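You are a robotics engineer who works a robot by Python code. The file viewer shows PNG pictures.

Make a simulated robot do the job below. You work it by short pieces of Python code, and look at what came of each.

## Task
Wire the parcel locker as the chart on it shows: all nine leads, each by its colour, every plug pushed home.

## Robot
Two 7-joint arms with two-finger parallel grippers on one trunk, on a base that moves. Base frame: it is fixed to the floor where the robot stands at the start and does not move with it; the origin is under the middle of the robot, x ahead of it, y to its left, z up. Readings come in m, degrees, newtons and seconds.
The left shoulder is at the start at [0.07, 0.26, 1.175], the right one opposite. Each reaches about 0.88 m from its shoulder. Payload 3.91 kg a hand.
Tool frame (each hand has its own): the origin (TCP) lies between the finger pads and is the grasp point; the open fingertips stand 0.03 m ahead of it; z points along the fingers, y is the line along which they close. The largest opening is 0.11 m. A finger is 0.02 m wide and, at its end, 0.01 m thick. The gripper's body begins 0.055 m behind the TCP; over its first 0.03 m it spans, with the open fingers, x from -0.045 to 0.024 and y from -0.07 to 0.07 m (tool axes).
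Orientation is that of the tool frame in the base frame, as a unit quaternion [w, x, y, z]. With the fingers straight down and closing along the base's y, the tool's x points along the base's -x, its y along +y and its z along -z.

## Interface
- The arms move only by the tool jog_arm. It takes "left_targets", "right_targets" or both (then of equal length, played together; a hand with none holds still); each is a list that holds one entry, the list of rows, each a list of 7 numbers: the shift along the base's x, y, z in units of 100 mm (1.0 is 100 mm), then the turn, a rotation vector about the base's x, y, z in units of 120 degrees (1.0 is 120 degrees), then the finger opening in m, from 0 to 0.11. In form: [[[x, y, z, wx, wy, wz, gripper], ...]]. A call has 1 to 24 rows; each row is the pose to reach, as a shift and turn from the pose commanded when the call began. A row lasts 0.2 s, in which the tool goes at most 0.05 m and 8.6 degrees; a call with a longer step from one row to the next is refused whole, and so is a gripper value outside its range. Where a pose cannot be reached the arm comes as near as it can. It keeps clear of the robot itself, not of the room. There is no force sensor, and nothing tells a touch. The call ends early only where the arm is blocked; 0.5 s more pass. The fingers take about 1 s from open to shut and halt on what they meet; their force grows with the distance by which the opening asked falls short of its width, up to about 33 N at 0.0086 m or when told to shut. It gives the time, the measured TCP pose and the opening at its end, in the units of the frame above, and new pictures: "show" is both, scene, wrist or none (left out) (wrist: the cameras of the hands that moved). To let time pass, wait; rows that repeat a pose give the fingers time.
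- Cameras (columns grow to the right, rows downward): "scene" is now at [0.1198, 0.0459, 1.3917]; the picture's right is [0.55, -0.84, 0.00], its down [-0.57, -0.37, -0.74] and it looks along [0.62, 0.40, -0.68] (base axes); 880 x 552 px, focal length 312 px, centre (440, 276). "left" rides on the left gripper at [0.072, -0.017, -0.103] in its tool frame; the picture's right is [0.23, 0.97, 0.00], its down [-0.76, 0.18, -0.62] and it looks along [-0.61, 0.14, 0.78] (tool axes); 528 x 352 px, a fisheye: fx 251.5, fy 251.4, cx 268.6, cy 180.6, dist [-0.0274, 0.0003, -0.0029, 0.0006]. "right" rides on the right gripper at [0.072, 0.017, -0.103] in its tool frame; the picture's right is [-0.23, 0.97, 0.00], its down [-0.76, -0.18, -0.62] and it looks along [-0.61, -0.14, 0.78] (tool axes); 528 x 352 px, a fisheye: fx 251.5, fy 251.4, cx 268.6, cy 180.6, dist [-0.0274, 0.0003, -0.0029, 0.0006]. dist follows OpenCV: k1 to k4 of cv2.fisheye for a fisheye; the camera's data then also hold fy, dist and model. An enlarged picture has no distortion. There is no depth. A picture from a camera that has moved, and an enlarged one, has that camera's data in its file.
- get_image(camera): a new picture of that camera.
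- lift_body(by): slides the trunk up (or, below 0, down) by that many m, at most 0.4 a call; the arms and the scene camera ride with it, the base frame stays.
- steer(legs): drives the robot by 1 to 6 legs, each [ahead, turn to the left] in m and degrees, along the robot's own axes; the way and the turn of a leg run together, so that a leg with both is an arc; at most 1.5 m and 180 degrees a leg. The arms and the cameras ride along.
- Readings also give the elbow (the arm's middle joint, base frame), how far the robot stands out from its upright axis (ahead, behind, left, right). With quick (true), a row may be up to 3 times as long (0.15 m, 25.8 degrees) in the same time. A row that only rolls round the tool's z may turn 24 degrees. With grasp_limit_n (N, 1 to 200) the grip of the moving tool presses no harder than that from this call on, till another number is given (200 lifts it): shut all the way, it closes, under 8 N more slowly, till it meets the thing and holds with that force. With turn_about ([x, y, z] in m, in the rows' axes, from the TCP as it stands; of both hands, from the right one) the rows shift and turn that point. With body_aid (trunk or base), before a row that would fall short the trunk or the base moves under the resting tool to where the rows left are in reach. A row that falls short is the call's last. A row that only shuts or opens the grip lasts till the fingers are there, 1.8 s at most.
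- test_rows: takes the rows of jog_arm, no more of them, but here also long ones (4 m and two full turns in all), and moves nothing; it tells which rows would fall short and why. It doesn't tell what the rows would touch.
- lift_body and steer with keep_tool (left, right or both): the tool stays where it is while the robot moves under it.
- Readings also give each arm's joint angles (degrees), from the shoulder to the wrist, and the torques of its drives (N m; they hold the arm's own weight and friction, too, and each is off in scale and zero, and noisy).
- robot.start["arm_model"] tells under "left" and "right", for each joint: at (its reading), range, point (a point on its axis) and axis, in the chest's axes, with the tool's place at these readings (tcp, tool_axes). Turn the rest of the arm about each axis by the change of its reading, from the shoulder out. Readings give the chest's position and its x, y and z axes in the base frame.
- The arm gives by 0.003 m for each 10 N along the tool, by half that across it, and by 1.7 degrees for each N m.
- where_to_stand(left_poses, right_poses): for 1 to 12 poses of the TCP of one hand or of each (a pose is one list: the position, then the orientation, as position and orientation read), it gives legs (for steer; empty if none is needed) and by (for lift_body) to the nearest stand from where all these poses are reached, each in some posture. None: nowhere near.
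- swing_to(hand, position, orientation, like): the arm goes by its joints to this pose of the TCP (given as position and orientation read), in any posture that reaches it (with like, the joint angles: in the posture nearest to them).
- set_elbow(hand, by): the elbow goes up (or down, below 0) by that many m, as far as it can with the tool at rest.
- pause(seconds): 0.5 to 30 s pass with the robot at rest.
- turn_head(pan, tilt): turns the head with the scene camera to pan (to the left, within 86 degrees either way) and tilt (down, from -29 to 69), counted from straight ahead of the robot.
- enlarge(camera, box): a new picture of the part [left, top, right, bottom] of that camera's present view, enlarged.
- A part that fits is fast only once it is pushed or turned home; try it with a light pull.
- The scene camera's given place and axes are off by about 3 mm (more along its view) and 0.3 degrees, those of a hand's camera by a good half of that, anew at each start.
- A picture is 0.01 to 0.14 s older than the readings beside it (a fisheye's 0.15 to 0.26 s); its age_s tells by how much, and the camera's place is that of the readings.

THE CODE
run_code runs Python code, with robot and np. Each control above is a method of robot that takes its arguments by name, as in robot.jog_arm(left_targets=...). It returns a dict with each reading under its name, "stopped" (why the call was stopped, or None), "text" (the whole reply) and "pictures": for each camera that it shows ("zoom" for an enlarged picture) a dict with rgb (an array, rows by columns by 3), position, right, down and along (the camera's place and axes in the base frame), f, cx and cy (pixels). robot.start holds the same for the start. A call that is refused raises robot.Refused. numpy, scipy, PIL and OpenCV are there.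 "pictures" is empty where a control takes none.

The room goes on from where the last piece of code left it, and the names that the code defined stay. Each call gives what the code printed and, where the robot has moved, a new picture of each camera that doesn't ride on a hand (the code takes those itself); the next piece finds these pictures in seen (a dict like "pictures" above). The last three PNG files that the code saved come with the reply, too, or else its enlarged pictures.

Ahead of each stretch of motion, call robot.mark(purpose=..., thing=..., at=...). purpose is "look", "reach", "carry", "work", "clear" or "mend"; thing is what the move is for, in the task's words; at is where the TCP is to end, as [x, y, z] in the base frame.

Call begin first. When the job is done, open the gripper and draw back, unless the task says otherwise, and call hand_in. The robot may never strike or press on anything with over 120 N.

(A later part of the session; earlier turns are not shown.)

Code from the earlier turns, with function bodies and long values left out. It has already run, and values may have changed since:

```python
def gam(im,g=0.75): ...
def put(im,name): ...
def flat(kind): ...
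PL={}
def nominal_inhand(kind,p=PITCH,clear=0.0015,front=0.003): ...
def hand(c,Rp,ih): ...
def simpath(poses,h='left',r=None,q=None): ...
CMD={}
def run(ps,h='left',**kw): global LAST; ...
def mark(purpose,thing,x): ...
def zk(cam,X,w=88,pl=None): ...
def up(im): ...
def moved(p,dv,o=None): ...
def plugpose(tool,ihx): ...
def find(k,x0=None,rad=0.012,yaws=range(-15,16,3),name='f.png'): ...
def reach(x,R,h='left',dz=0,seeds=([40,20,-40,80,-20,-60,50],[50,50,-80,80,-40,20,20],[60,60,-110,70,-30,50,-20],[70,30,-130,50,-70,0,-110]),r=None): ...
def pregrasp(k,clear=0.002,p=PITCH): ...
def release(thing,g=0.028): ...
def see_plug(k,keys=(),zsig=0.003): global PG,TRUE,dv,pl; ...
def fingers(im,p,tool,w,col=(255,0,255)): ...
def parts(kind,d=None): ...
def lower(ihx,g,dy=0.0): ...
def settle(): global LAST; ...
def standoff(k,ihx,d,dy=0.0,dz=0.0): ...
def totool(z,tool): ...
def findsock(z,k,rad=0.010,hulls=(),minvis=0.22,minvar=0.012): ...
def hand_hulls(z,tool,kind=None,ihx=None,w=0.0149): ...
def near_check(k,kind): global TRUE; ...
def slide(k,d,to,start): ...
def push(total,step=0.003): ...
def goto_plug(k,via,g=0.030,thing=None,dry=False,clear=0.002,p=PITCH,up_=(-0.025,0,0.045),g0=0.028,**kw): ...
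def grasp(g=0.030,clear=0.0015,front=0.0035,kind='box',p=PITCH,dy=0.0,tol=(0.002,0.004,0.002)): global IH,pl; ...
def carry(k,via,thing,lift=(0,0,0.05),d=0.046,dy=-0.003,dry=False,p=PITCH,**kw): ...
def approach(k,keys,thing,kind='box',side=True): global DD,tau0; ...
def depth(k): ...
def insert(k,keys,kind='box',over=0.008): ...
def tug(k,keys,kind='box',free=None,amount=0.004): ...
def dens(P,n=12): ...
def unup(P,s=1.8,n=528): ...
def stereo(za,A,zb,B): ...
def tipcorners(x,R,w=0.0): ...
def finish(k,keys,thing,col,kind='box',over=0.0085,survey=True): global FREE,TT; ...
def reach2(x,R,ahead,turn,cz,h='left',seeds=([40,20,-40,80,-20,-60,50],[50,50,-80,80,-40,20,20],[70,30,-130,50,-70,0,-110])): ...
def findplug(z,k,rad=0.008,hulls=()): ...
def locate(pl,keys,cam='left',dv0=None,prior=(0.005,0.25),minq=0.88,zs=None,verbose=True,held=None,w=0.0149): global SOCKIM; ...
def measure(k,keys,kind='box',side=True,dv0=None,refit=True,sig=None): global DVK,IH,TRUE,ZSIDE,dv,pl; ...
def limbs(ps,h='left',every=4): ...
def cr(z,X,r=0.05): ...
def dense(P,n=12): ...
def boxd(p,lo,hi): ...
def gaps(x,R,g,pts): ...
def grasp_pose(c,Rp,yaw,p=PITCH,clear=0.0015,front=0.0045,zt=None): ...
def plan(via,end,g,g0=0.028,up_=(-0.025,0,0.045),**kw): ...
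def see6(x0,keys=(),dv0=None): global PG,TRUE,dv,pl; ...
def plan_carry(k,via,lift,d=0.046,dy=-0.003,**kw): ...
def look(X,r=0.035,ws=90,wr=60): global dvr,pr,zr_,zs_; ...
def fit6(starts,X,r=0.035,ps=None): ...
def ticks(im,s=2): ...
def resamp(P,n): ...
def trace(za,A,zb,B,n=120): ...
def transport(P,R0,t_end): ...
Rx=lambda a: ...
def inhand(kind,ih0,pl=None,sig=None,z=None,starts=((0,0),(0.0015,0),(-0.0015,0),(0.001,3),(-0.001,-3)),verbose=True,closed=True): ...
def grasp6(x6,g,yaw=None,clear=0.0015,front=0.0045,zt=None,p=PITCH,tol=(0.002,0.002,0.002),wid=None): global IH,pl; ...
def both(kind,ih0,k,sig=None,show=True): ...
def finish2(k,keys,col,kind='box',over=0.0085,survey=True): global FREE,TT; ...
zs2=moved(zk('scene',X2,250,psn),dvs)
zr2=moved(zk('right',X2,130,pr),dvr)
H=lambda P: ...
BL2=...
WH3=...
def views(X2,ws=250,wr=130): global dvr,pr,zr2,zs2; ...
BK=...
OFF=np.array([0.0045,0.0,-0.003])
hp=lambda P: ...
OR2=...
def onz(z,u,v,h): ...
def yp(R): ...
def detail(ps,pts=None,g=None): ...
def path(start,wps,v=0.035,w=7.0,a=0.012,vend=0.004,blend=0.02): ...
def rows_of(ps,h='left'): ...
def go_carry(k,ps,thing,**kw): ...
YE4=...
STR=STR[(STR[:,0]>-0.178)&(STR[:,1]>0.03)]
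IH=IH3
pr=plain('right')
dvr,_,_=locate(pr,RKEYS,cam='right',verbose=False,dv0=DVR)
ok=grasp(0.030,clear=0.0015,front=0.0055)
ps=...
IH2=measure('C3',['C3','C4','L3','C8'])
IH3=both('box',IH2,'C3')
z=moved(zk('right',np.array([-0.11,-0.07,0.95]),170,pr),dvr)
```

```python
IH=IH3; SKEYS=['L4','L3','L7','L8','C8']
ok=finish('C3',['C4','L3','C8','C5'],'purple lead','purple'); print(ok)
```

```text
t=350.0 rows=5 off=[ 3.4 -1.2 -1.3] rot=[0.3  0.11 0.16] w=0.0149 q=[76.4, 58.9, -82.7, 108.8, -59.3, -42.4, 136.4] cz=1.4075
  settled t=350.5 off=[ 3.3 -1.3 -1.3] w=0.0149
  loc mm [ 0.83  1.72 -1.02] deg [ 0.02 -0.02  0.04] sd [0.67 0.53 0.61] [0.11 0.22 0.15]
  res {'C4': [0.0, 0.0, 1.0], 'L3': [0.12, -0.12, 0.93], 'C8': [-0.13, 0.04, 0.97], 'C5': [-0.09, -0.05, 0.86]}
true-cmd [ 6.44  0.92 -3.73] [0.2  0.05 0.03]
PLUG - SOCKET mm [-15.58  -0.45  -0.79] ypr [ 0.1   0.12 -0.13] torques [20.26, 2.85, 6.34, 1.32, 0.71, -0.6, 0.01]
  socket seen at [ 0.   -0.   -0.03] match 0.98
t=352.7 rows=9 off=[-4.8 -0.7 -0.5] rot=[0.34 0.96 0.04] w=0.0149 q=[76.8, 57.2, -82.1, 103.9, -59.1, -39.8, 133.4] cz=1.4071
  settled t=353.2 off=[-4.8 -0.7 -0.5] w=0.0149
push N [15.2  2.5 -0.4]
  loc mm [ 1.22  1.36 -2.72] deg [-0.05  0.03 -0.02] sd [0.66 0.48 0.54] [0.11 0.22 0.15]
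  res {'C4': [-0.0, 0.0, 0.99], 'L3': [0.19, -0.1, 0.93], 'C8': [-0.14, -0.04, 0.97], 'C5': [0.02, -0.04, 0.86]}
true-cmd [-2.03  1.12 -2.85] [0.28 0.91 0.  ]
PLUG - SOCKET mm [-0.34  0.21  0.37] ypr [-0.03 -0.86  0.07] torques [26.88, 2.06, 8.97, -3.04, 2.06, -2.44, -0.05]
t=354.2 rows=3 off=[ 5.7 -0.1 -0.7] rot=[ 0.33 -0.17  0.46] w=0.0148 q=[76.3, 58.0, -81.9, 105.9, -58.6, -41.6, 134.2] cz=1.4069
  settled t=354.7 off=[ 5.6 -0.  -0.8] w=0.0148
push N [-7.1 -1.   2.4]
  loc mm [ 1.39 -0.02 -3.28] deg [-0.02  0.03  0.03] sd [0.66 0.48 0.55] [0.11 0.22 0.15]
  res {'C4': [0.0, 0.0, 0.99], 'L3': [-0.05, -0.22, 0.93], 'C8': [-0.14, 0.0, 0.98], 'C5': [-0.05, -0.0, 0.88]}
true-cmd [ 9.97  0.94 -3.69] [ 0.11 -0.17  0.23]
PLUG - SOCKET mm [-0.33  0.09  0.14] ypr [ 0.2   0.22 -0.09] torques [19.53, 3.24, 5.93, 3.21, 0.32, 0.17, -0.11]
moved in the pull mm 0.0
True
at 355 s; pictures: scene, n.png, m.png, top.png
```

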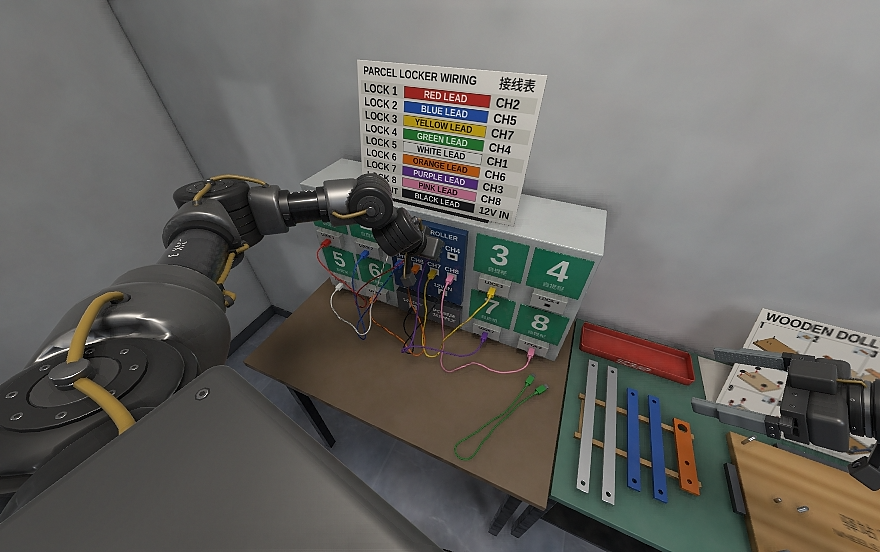

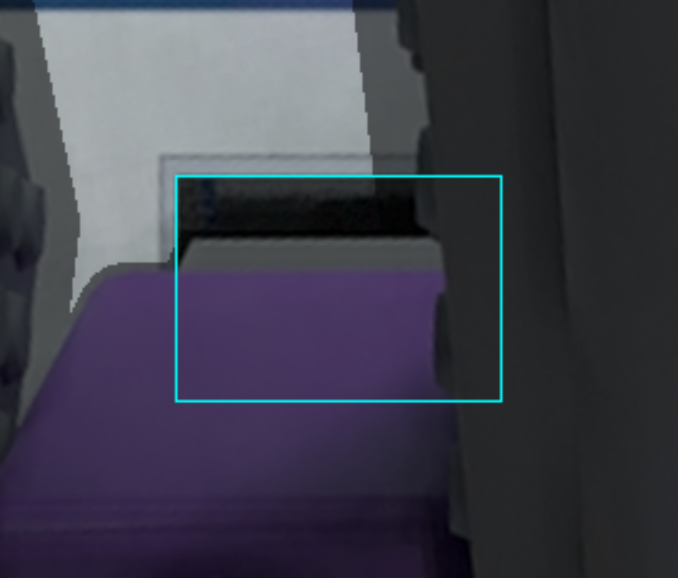

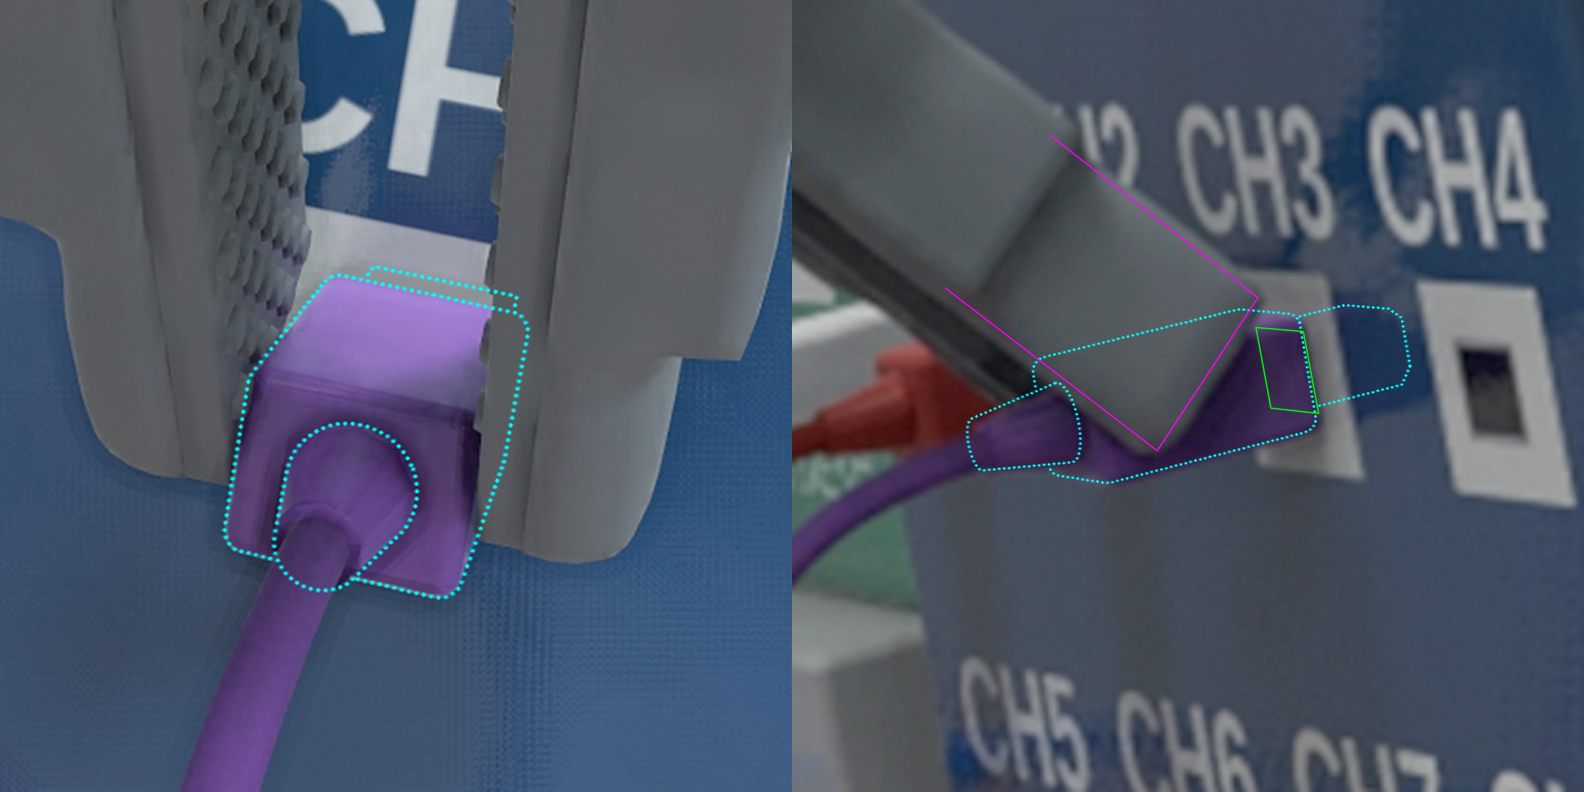

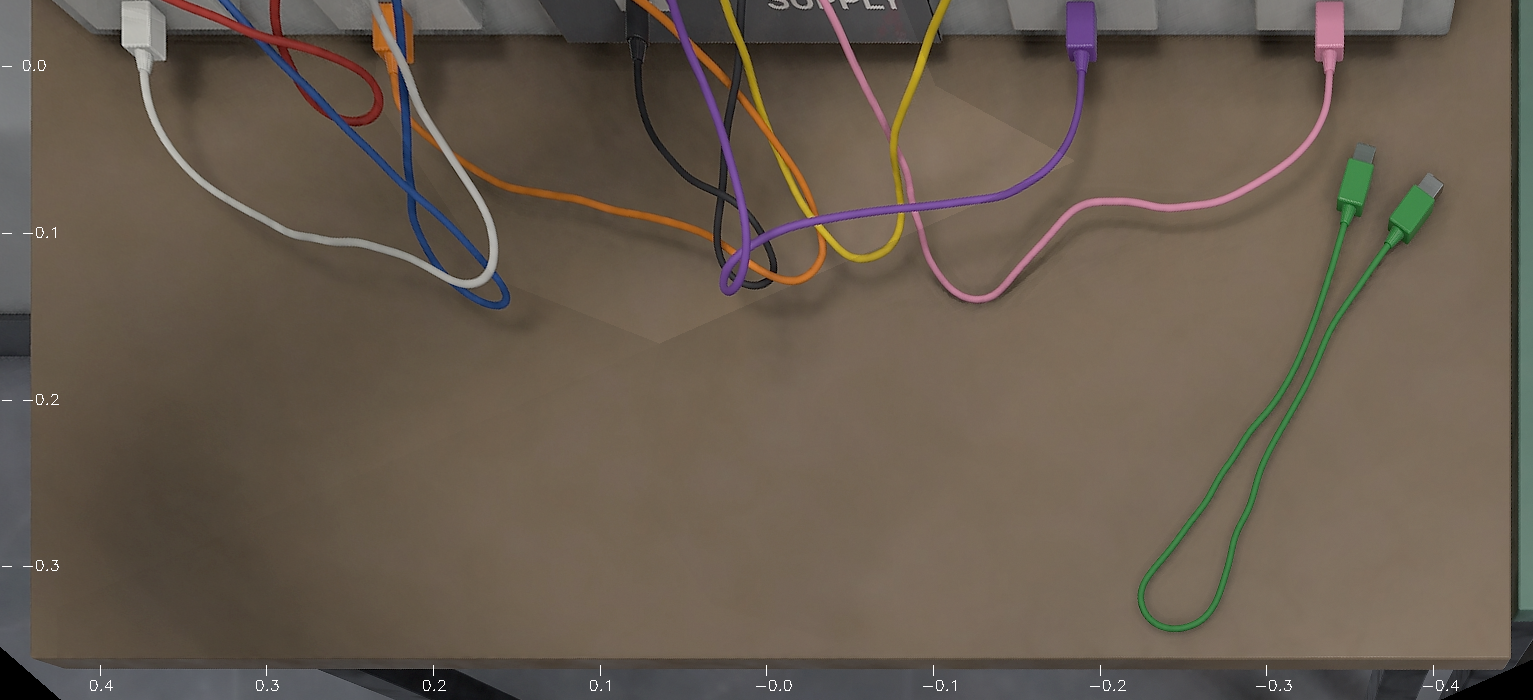

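```python
put(np.hstack([find('green1'),find('green2')]),'f.png')
views(np.array([-0.11,-0.16,0.92]),ws=230,wr=190)
```

```text
green1 [ -0.0599  -0.3562 -15.7115] 0.74
green2 [ -0.0782  -0.3941 -36.8662] 0.89
at 355 s; pictures: f.png, s2.png, r2.png
```

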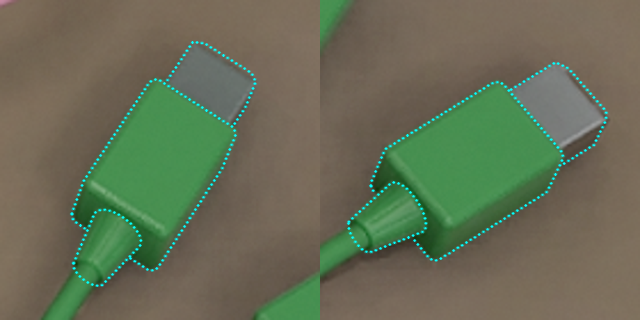

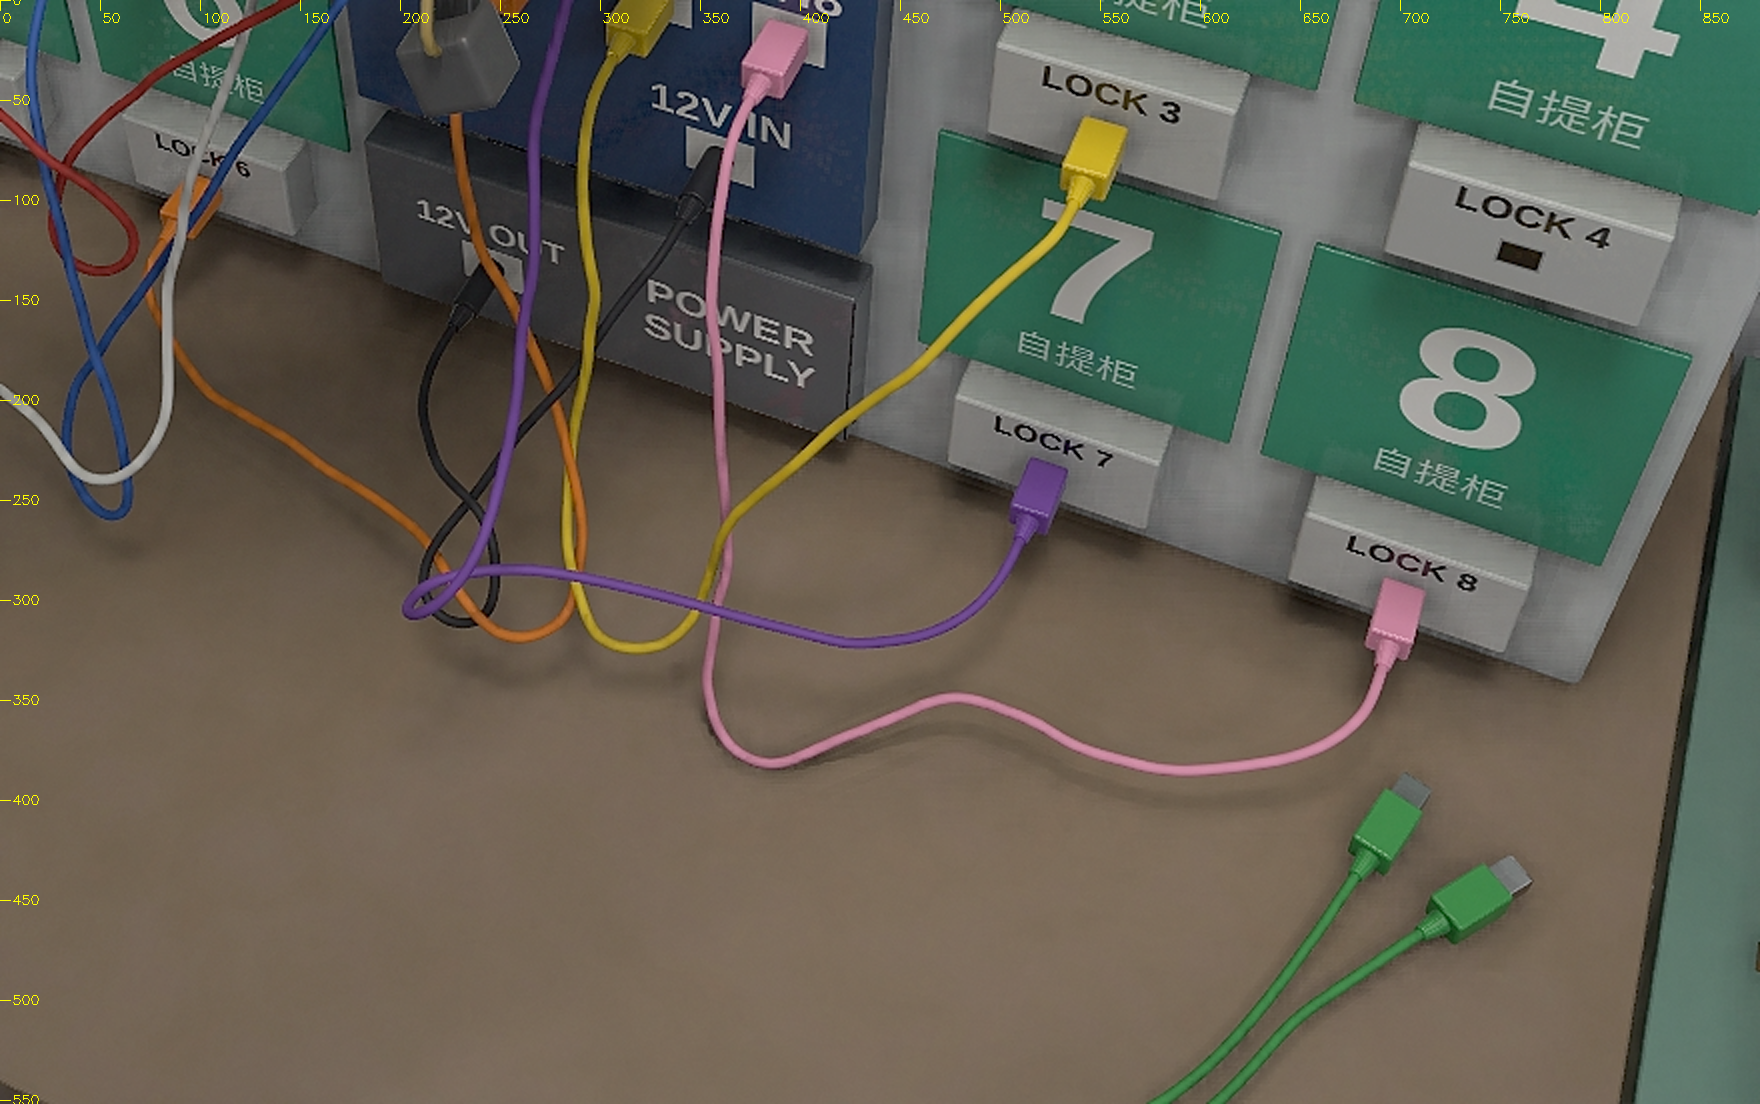

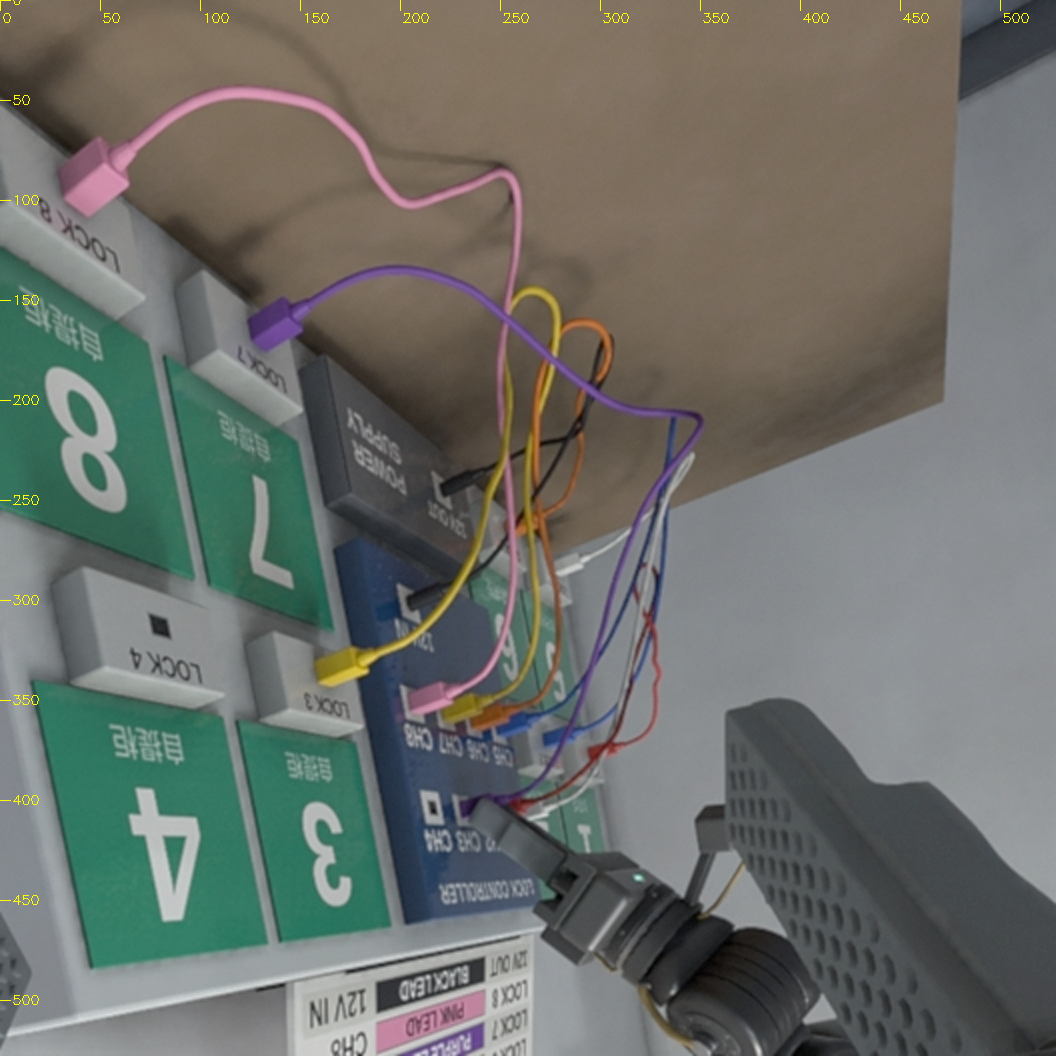

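```python
PK=trace(zs2,H([(752,95),(728,150),(715,230),(712,320),(719,420),(727,520),(724,590),(712,640),(708,695),(720,735),(755,762),(790,760),(860,732),(920,706),(960,698),(1020,715),(1090,750),(1180,770),(1270,763),(1335,740),(1368,705),(1383,668)]),
         zr2,H([(458,692),(490,668),(510,615),(513,540),(505,460),(500,380),(508,310),(518,230),(515,185),(503,173),(470,186),(435,199),(410,204),(385,185),(355,135),(320,108),(270,94),(225,93),(175,112),(132,148)]))
print(PK[::8].round(3))
PU=trace(zs2,H([(565,0),(540,80),(533,200),(527,320),(512,450),(488,530),(455,590),(420,615),(406,605),(425,585),(500,569),(590,578),(700,605),(800,634),(860,643),(930,635),(985,603),(1022,545)]),
         zr2,H([(540,785),(575,720),(603,630),(630,545),(660,485),(688,445),(700,420),(690,413),(650,411),(615,402),(570,372),(520,322),(470,288),(410,270),(360,277),(308,305)]))
print(PU[::8].round(3))
ALL=np.vstack([PK,PU,YE4,OR2,BK,BL2,WH3,STR])
xg,Rp=hand(*flat('box')(PL['green1']),nominal_inhand('box',front=0.0055))
for back,upz,side in ((0,0,0),(0.014,0.014,0),(0.024,0.005,0),(0.026,0.004,0.002),(0.013,0.002,0.001)):
    x=xg-Rp[:,2]*back+[0,0,upz]-Rp[:,1]*side; print(back,upz,side,gaps(x,Rp,0.024,PK))
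print(reach(xg,Rp))
```

```text
max epipolar miss 0.0023
[[-0.038 -0.078  1.043]
 [-0.065 -0.08   1.03 ]
 [-0.082 -0.084  1.001]
 [-0.092 -0.089  0.965]
 [-0.096 -0.094  0.928]
 [-0.102 -0.099  0.893]
 [-0.112 -0.102  0.861]
 [-0.124 -0.102  0.83 ]
 [-0.136 -0.114  0.806]
 [-0.13  -0.145  0.807]
 [-0.111 -0.172  0.823]
 [-0.098 -0.202  0.832]
 [-0.1   -0.236  0.833]
 [-0.098 -0.27   0.833]
 [-0.087 -0.301  0.839]
 [-0.07  -0.324  0.844]
 [-0.046 -0.334  0.849]]
max epipolar miss 0.0156
[[-0.071 -0.026  1.1  ]
 [-0.082 -0.024  1.084]
 [-0.1   -0.027  1.061]
 [-0.116 -0.033  1.035]
 [-0.132 -0.038  1.008]
 [-0.149 -0.042  0.983]
 [-0.169 -0.043  0.96 ]
 [-0.191 -0.038  0.938]
 [-0.185 -0.015  0.907]
 [-0.159 -0.029  0.897]
 [-0.139 -0.044  0.879]
 [-0.115 -0.031  0.838]
 [-0.089 -0.021  0.797]
 [-0.086 -0.055  0.802]
 [-0.099 -0.099  0.829]
 [-0.109 -0.138  0.853]
 [-0.099 -0.169  0.855]
 [-0.076 -0.188  0.851]
 [-0.047 -0.196  0.851]]
0 0 0 {'finger': 7, 'rail': 37, 'body': 70, 'cam': 117}
0.014 0.014 0 {'finger': 2, 'rail': 60, 'body': 95, 'cam': 130}
0.024 0.005 0 {'finger': 5, 'rail': 63, 'body': 98, 'cam': 136}
0.026 0.004 0.002 {'finger': 7, 'rail': 65, 'body': 99, 'cam': 138}
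0.013 0.002 0.001 {'finger': 7, 'rail': 51, 'body': 85, 'cam': 127}
(32, [33, 9, -68, 59, 4, -44, 60])
at 355 s; pictures: none, as the robot has not moved
```

```python
xp=xg-Rp[:,2]*0.026+[0,0,0.004]-Rp[:,1]*0.002-OFF
ps=plan([((-0.125,-0.10,1.135),-20,48),((-0.165,-0.265,0.99),-20,46),((-0.14,-0.338,0.885),-16,42)],(xp,Rp),0.024,up_=(-0.024,0,0.028),v=0.045)
o=simpath([(x,R) for x,R,g in ps])
for (x,R,g),(q,e,m) in zip(ps,o): print(x.round(3),np.round(yp(R)),q.round(),round(m),gaps(x+OFF,R,g,ALL))
```

```text
rows 17 max err 0.0001 min margin 19 end q [ 31.  12. -68.  71.   6. -52.  59.]
every row is in reach
shoulder [-0.6  -0.07  1.41] elbow end [-0.39 -0.06  1.09] max x -0.33 wrist end [-0.24 -0.31  1.  ] max x -0.18
[-0.048 -0.026  1.147] [ 0. 43.] [ 81.  59. -88. 109. -58. -41. 138.] 26 {'finger': 39, 'rail': 74, 'body': 99, 'cam': 106}
[-0.06  -0.028  1.159] [-0. 43.] [ 87.  60. -95. 113. -59. -40. 142.] 25 {'finger': 40, 'rail': 90, 'body': 116, 'cam': 123}
[-0.078 -0.041  1.162] [-4. 44.] [ 88.  61. -95. 117. -58. -41. 141.] 26 {'finger': 33, 'rail': 100, 'body': 128, 'cam': 139}
[-0.099 -0.067  1.15 ] [-11.  46.] [ 80.  62. -90. 122. -52. -44. 132.] 22 {'finger': 25, 'rail': 98, 'body': 129, 'cam': 149}
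[-0.12  -0.095  1.136] [-18.  47.] [ 71.  63. -84. 125. -46. -47. 121.] 19 {'finger': 52, 'rail': 95, 'body': 128, 'cam': 156}
[-0.131 -0.126  1.112] [-20.  48.] [ 63.  59. -79. 125. -45. -52. 118.] 19 {'finger': 69, 'rail': 93, 'body': 126, 'cam': 158}
[-0.139 -0.158  1.084] [-20.  47.] [ 57.  53. -76. 123. -44. -57. 115.] 21 {'finger': 55, 'rail': 96, 'body': 130, 'cam': 163}
[-0.147 -0.19   1.056] [-20.  47.] [ 50.  47. -72. 121. -40. -62. 109.] 23 {'finger': 34, 'rail': 109, 'body': 139, 'cam': 170}
[-0.154 -0.222  1.028] [-20.  47.] [ 42.  42. -69. 117. -31. -66.  97.] 27 {'finger': 47, 'rail': 97, 'body': 130, 'cam': 177}
[-0.162 -0.253  1.   ] [-20.  46.] [ 37.  37. -70. 113. -16. -68.  82.] 31 {'finger': 82, 'rail': 85, 'body': 123, 'cam': 186}
[-0.16  -0.281  0.968] [-19.  45.] [ 35.  31. -71. 106.  -4. -67.  71.] 38 {'finger': 108, 'rail': 83, 'body': 121, 'cam': 188}
[-0.151 -0.305  0.933] [-18.  44.] [ 32.  25. -71.  97.   2. -65.  64.] 47 {'finger': 74, 'rail': 95, 'body': 126, 'cam': 192}
[-0.144 -0.325  0.904] [-17.  43.] [ 30.  20. -68.  89.   7. -62.  58.] 43 {'finger': 46, 'rail': 114, 'body': 140, 'cam': 179}
[-0.135 -0.337  0.882] [-16.  42.] [ 30.  16. -68.  82.   7. -58.  57.] 39 {'finger': 27, 'rail': 97, 'body': 132, 'cam': 165}
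[-0.124 -0.342  0.867] [-16.  42.] [ 31.  14. -68.  76.   7. -55.  58.] 37 {'finger': 12, 'rail': 79, 'body': 114, 'cam': 150}
[-0.116 -0.344  0.858] [-16.  42.] [ 31.  13. -68.  72.   6. -53.  59.] 36 {'finger': 7, 'rail': 68, 'body': 103, 'cam': 141}
[-0.113 -0.344  0.855] [-16.  42.] [ 31.  12. -68.  71.   6. -52.  59.] 35 {'finger': 7, 'rail': 65, 'body': 99, 'cam': 138}
at 355 s; pictures: scene
```

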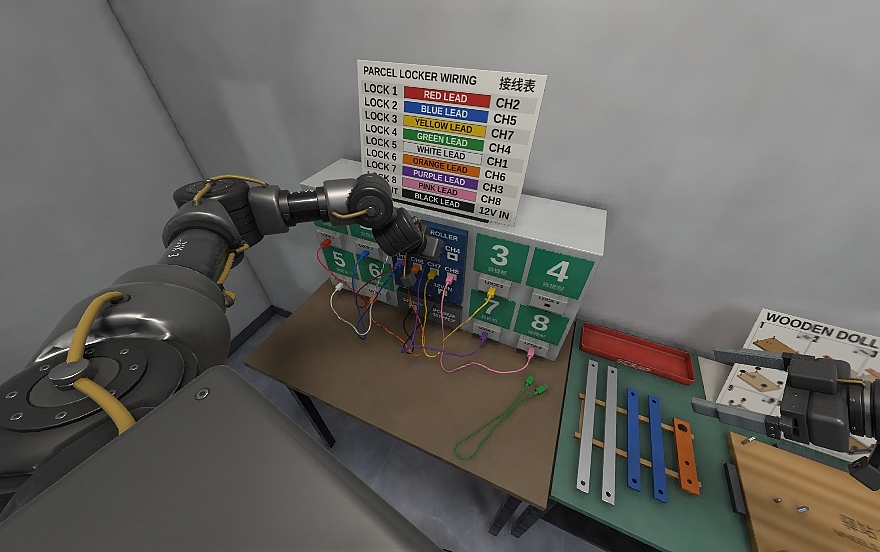

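```python
release('purple lead')
mark('reach','green lead',xg); r=run(ps); settle()
z=see_plug('green1')
```

```text
t=355.5 rows=1 off=[ 2.1 -0.3  0.2] rot=[ 0.18 -0.27  0.52] w=0.0278 q=[76.2, 58.3, -81.9, 106.4, -58.6, -41.7, 134.5] cz=1.4071
t=359.4 rows=17 off=[ 2.5 -0.8 -1. ] rot=[0.35 0.   0.14] w=0.0241 q=[49.2, 13.8, -97.1, 69.4, -8.2, -50.7, 99.0] cz=1.4082
  settled t=359.9 off=[ 2.6 -1.3 -1.3] w=0.0241
green1 [ -0.0586  -0.3587   0.8064 -16.2968] q 1.0 sd [0.0003 0.0001 0.0002] scene [ -0.0599  -0.3562 -15.7115] | free [ -0.0588  -0.3587   0.8065 -16.2868  -0.0393  -0.2716] 0.99
at 360 s; pictures: scene, g.png
```

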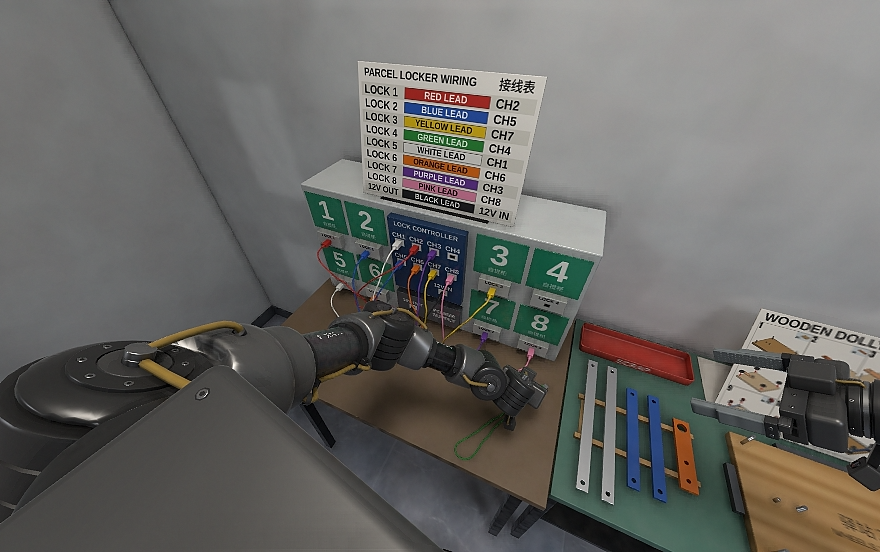

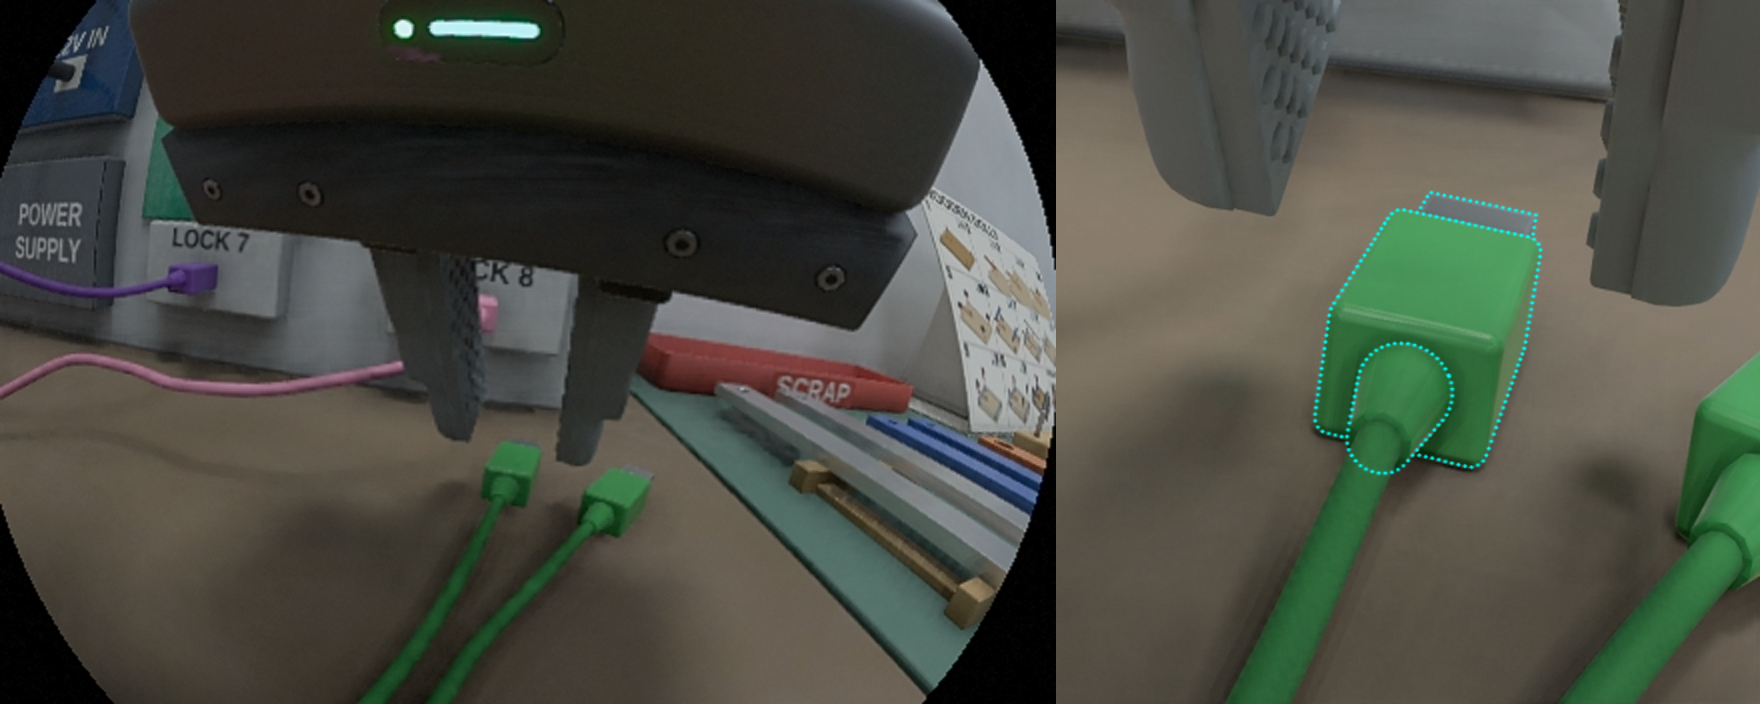

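```python
ok=grasp(0.024,clear=0.0015,front=0.0048); print(ok,IH)
print(reach(*standoff('C4',IH,0.046)),reach(*standoff('C4',IH,0.0)))
for s in ([75,60,-81,115,-63,-45,141],[15,4,4,112,11,-85,-6]): print([reach(*standoff('C4',IH,d),seeds=(s,)) for d in (0.046,0.016,-0.008)])
```

```text
move mm [ 18.1  -3.  -23.1] [-0.3 -0.  -0.7]
t=361.0 rows=4 off=[ 2.8 -1.6 -1.3] rot=[ 0.22 -0.15  0.25] w=0.0241 q=[49.0, 10.2, -99.2, 59.4, -6.4, -43.6, 99.0] cz=1.4065
  settled t=361.5 off=[ 2.6 -1.4 -1.3] w=0.0241
  in hand: d mm [-0.91  0.53 -0.33] ypr [ 0.23 -0.62 -0.11] q 1.0 sd [0.5  0.06 0.16] [0.22 0.22 0.38] others [0.98, 0.98, 0.98]
t=362.1 rows=1 off=[ 2.9 -1.5 -1.4] rot=[ 0.28 -0.16  0.39] w=0.0149 q=[49.0, 10.2, -99.1, 59.3, -6.4, -43.6, 99.0] cz=1.4065
  settled t=362.6 off=[ 2.8 -1.5 -1.4] w=0.0148
  in hand: d mm [-0.07 -0.05  0.2 ] ypr [-0.01 -0.46  0.18] q 0.92 sd [0.34 0.11 0.12] [0.25 0.2  0.32] others [0.89, 0.89]
True (array([-0.0071, -0.0003,  0.0389]), array([[-0.7377, -0.0022, -0.6751],
       [-0.0001,  1.    , -0.0031],
       [ 0.6751, -0.0022, -0.7377]]))
(18, [21, 11, -4, 118, 24, -97, -9]) (24, [85, 50, -94, 106, -60, -42, 145])
[(16, [89, 52, -101, 116, -64, -46, 156]), (23, [86, 51, -96, 109, -61, -43, 149]), (24, [84, 50, -92, 104, -60, -42, 143])]
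[(18, [21, 11, -4, 118, 24, -97, -9]), (20, [25, 9, -1, 112, 22, -95, -11]), (23, [27, 7, 2, 107, 18, -92, -10])]
at 363 s; pictures: scene, h.png
```

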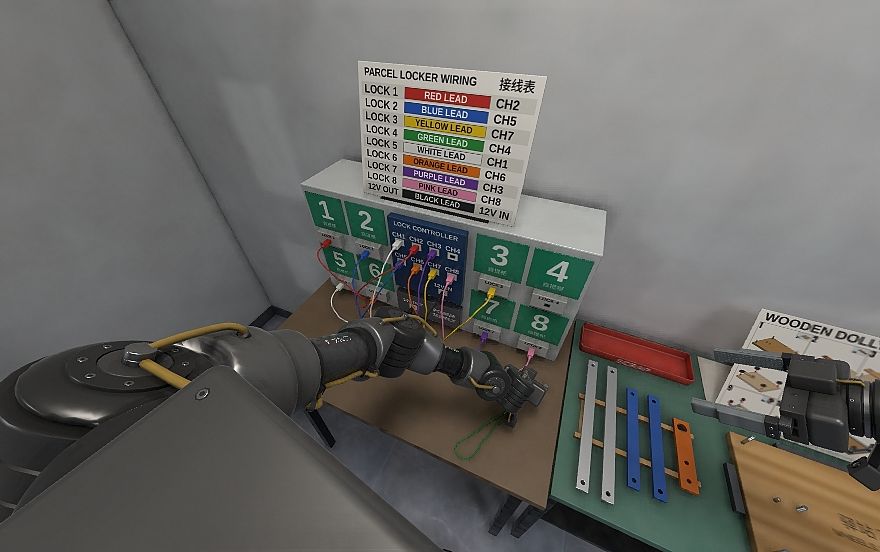

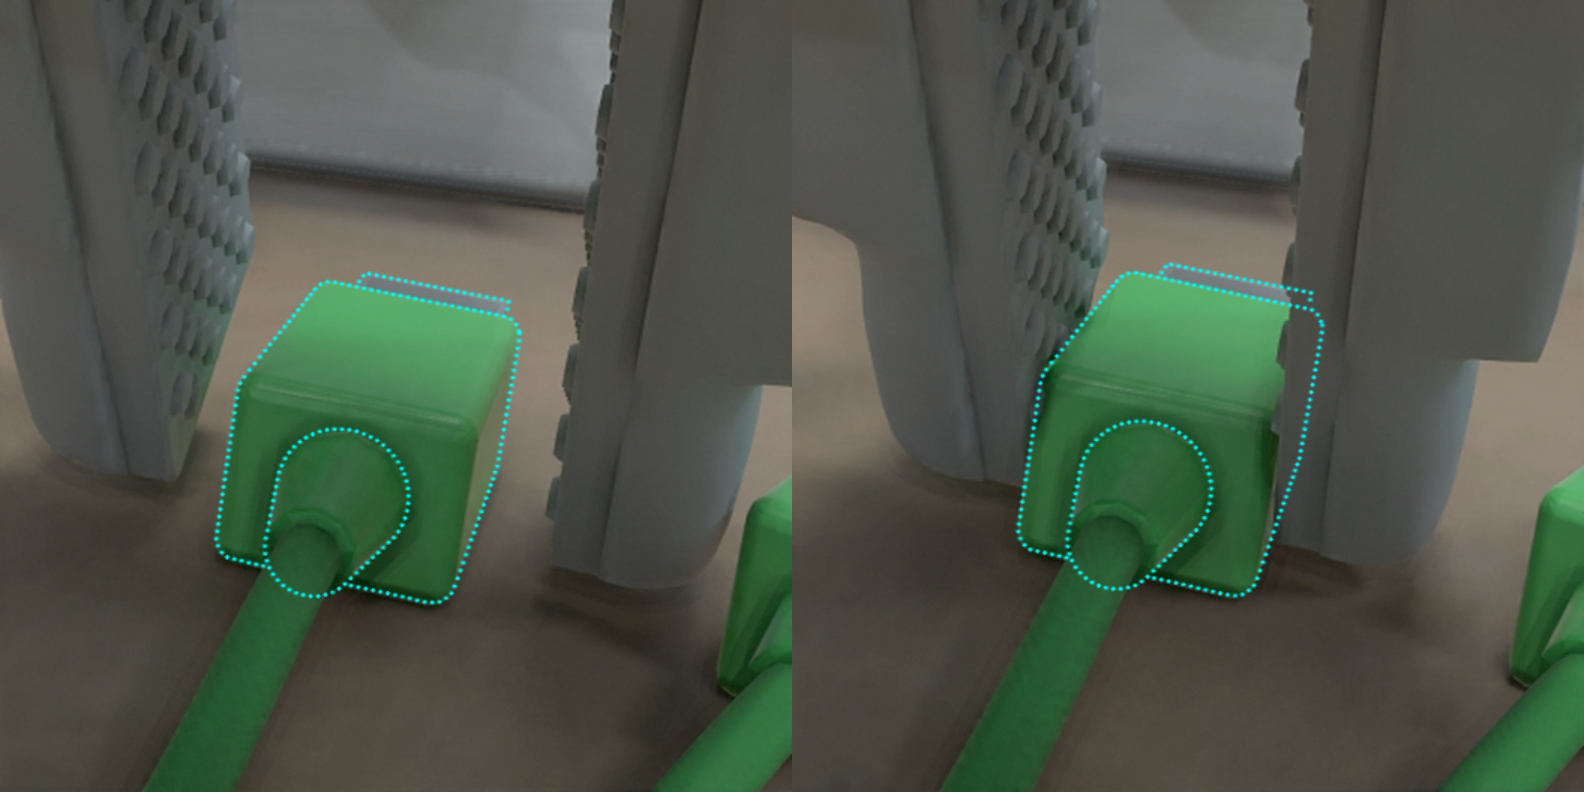

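```python
x0,R0_,_=CMD['left']
ps=plan_carry('C4',[((-0.135,-0.338,0.90),-17,43),((-0.168,-0.245,1.0),-22,47),((-0.135,-0.12,1.115),-16,48)],-R0_[:,2]*0.028+[0,0,0.005],blend=0.02)
o=simpath([(x,R) for x,R,g in ps])
for (x,R,g),(q,e,m) in zip(ps,o):
    c,Rr=plugpose((x+OFF,R),IH); print(x.round(3),np.round(yp(R)),q.round(),round(m),gaps(x+OFF,R,0.016,ALL),'nose',round(np.linalg.norm(ALL-(c+Rr[:,0]*0.01),axis=1).min()*1000))
```

```text
rows 16 max err 0.0001 min margin 10 end q [ 81.  52. -88. 116. -71. -47. 155.]
every row is in reach
shoulder [-0.6  -0.07  1.41] elbow end [-0.3   0.16  1.37] max x -0.3 wrist end [-0.21 -0.08  1.28] max x -0.21
[-0.1   -0.346  0.838] [-16.  42.] [ 47.  12. -94.  64.  -5. -46.  93.] 35 {'finger': 9, 'rail': 43, 'body': 78, 'cam': 121} nose 45
[-0.111 -0.343  0.855] [-16.  42.] [ 44.  15. -89.  71.  -4. -51.  87.] 38 {'finger': 8, 'rail': 62, 'body': 97, 'cam': 135} nose 32
[-0.126 -0.34   0.883] [-17.  43.] [ 42.  18. -83.  80.  -3. -57.  81.] 41 {'finger': 25, 'rail': 92, 'body': 127, 'cam': 157} nose 32
[-0.14  -0.324  0.915] [-18.  44.] [ 39.  23. -78.  90.  -2. -61.  75.] 46 {'finger': 53, 'rail': 109, 'body': 135, 'cam': 179} nose 53
[-0.149 -0.298  0.943] [-19.  45.] [ 35.  27. -73.  99.  -1. -64.  69.] 45 {'finger': 83, 'rail': 87, 'body': 119, 'cam': 185} nose 80
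[-0.158 -0.272  0.971] [-21.  46.] [ 30.  31. -65. 107.  -4. -65.  64.] 37 {'finger': 106, 'rail': 77, 'body': 116, 'cam': 182} nose 112
[-0.166 -0.246  0.999] [-22.  47.] [ 24.  34. -54. 114. -11. -66.  63.] 30 {'finger': 83, 'rail': 86, 'body': 124, 'cam': 186} nose 108
[-0.161 -0.218  1.025] [-21.  47.] [ 26.  37. -48. 118. -27. -67.  77.] 26 {'finger': 53, 'rail': 99, 'body': 133, 'cam': 179} nose 73
[-0.153 -0.19   1.051] [-19.  47.] [ 30.  41. -45. 121. -45. -65.  94.] 23 {'finger': 38, 'rail': 111, 'body': 141, 'cam': 171} nose 43
[-0.146 -0.161  1.077] [-18.  48.] [ 36.  46. -47. 123. -57. -62. 110.] 21 {'finger': 54, 'rail': 101, 'body': 135, 'cam': 168} nose 40
[-0.138 -0.133  1.103] [-17.  48.] [ 44.  51. -52. 125. -62. -58. 120.] 19 {'finger': 73, 'rail': 99, 'body': 133, 'cam': 166} nose 67
[-0.123 -0.111  1.121] [-12.  47.] [ 54.  53. -59. 124. -68. -55. 132.] 16 {'finger': 69, 'rail': 94, 'body': 128, 'cam': 160} nose 75
[-0.105 -0.098  1.129] [-7. 45.] [ 63.  53. -66. 120. -73. -53. 143.] 11 {'finger': 51, 'rail': 89, 'body': 122, 'cam': 154} nose 68
[-0.092 -0.088  1.135] [-3. 44.] [ 70.  52. -74. 118. -74. -51. 149.] 10 {'finger': 40, 'rail': 87, 'body': 119, 'cam': 149} nose 67
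[-0.084 -0.082  1.139] [-1. 43.] [ 76.  52. -81. 116. -73. -49. 153.] 11 {'finger': 34, 'rail': 87, 'body': 118, 'cam': 146} nose 67
[-0.082 -0.081  1.14 ] [ 0. 42.] [ 81.  52. -88. 116. -71. -47. 155.] 13 {'finger': 33, 'rail': 86, 'body': 118, 'cam': 145} nose 67
at 363 s; pictures: scene
```

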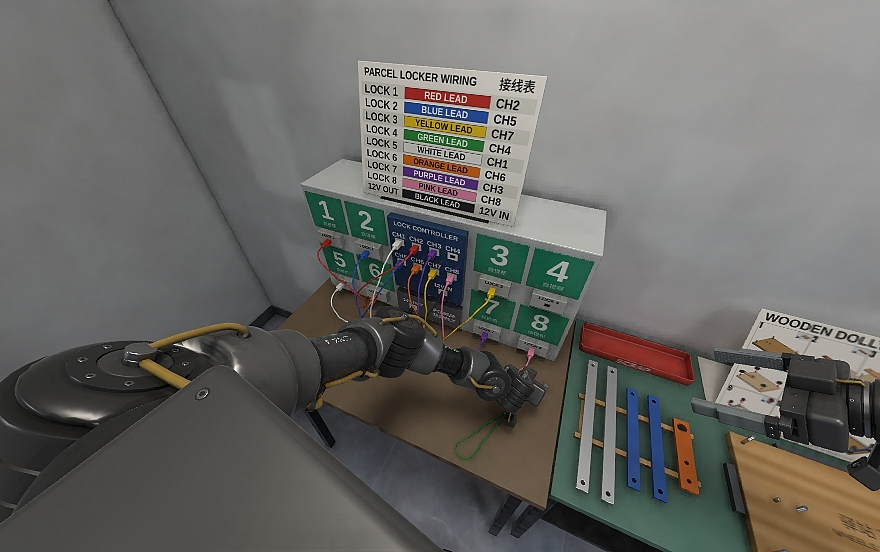

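```python
go_carry('C4',ps,'green lead')
RKEYS=['L4','L7','L8','L3','C8']
IH2=measure('C4',['C4','L3','C8','C7','L4']); IH3=both('box',IH2,'C4')
```

```text
t=366.3 rows=16 off=[ 0.4 -1.2 -1.5] rot=[ 0.19 -0.01 -0.08] w=0.0148 q=[79.3, 51.7, -86.2, 115.3, -71.4, -47.8, 154.2] cz=1.407
  settled t=366.9 off=[ 0.6 -1.5 -1.9] w=0.0148
  in hand: d mm [-0.16  0.06 -0.05] ypr [0.03 0.17 0.22] q 0.96 sd [0.27 0.09 0.1 ] [0.21 0.2  0.26] others [0.91]
  loc mm [ 0.72 -0.02 -1.28] deg [-0.02  0.01  0.01] sd [0.81 0.61 0.78] [0.06 0.24 0.15]
  res {'C4': [0.0, -0.0, 0.99], 'L3': [-0.1, -0.14, 1.0], 'C8': [-0.19, 0.11, 0.76], 'C7': [0.09, 0.07, 1.0], 'L4': [0.02, 0.01, 0.99]}
true-cmd [ 4.03  0.95 -4.4 ] [ 0.12 -0.11 -0.17]
PLUG - SOCKET mm [-46.59  -2.03  -1.39] ypr [-0.15  0.27  0.33] torques [21.09, 1.68, 5.82, 1.17, 0.47, -0.71, -0.06]
  starts [(0.87, -0.7), (0.87, -0.7), (0.9, -0.6)]
  both: d mm [-0.64 -0.15  0.27] [ 0.03 -0.37 -0.1 ] sd [0.15 0.11 0.08] PLUG - SOCKET mm [-47.23  -2.19  -1.12] ypr [-0.11 -0.1   0.23]
at 367 s; pictures: scene, a.png, m.png
```

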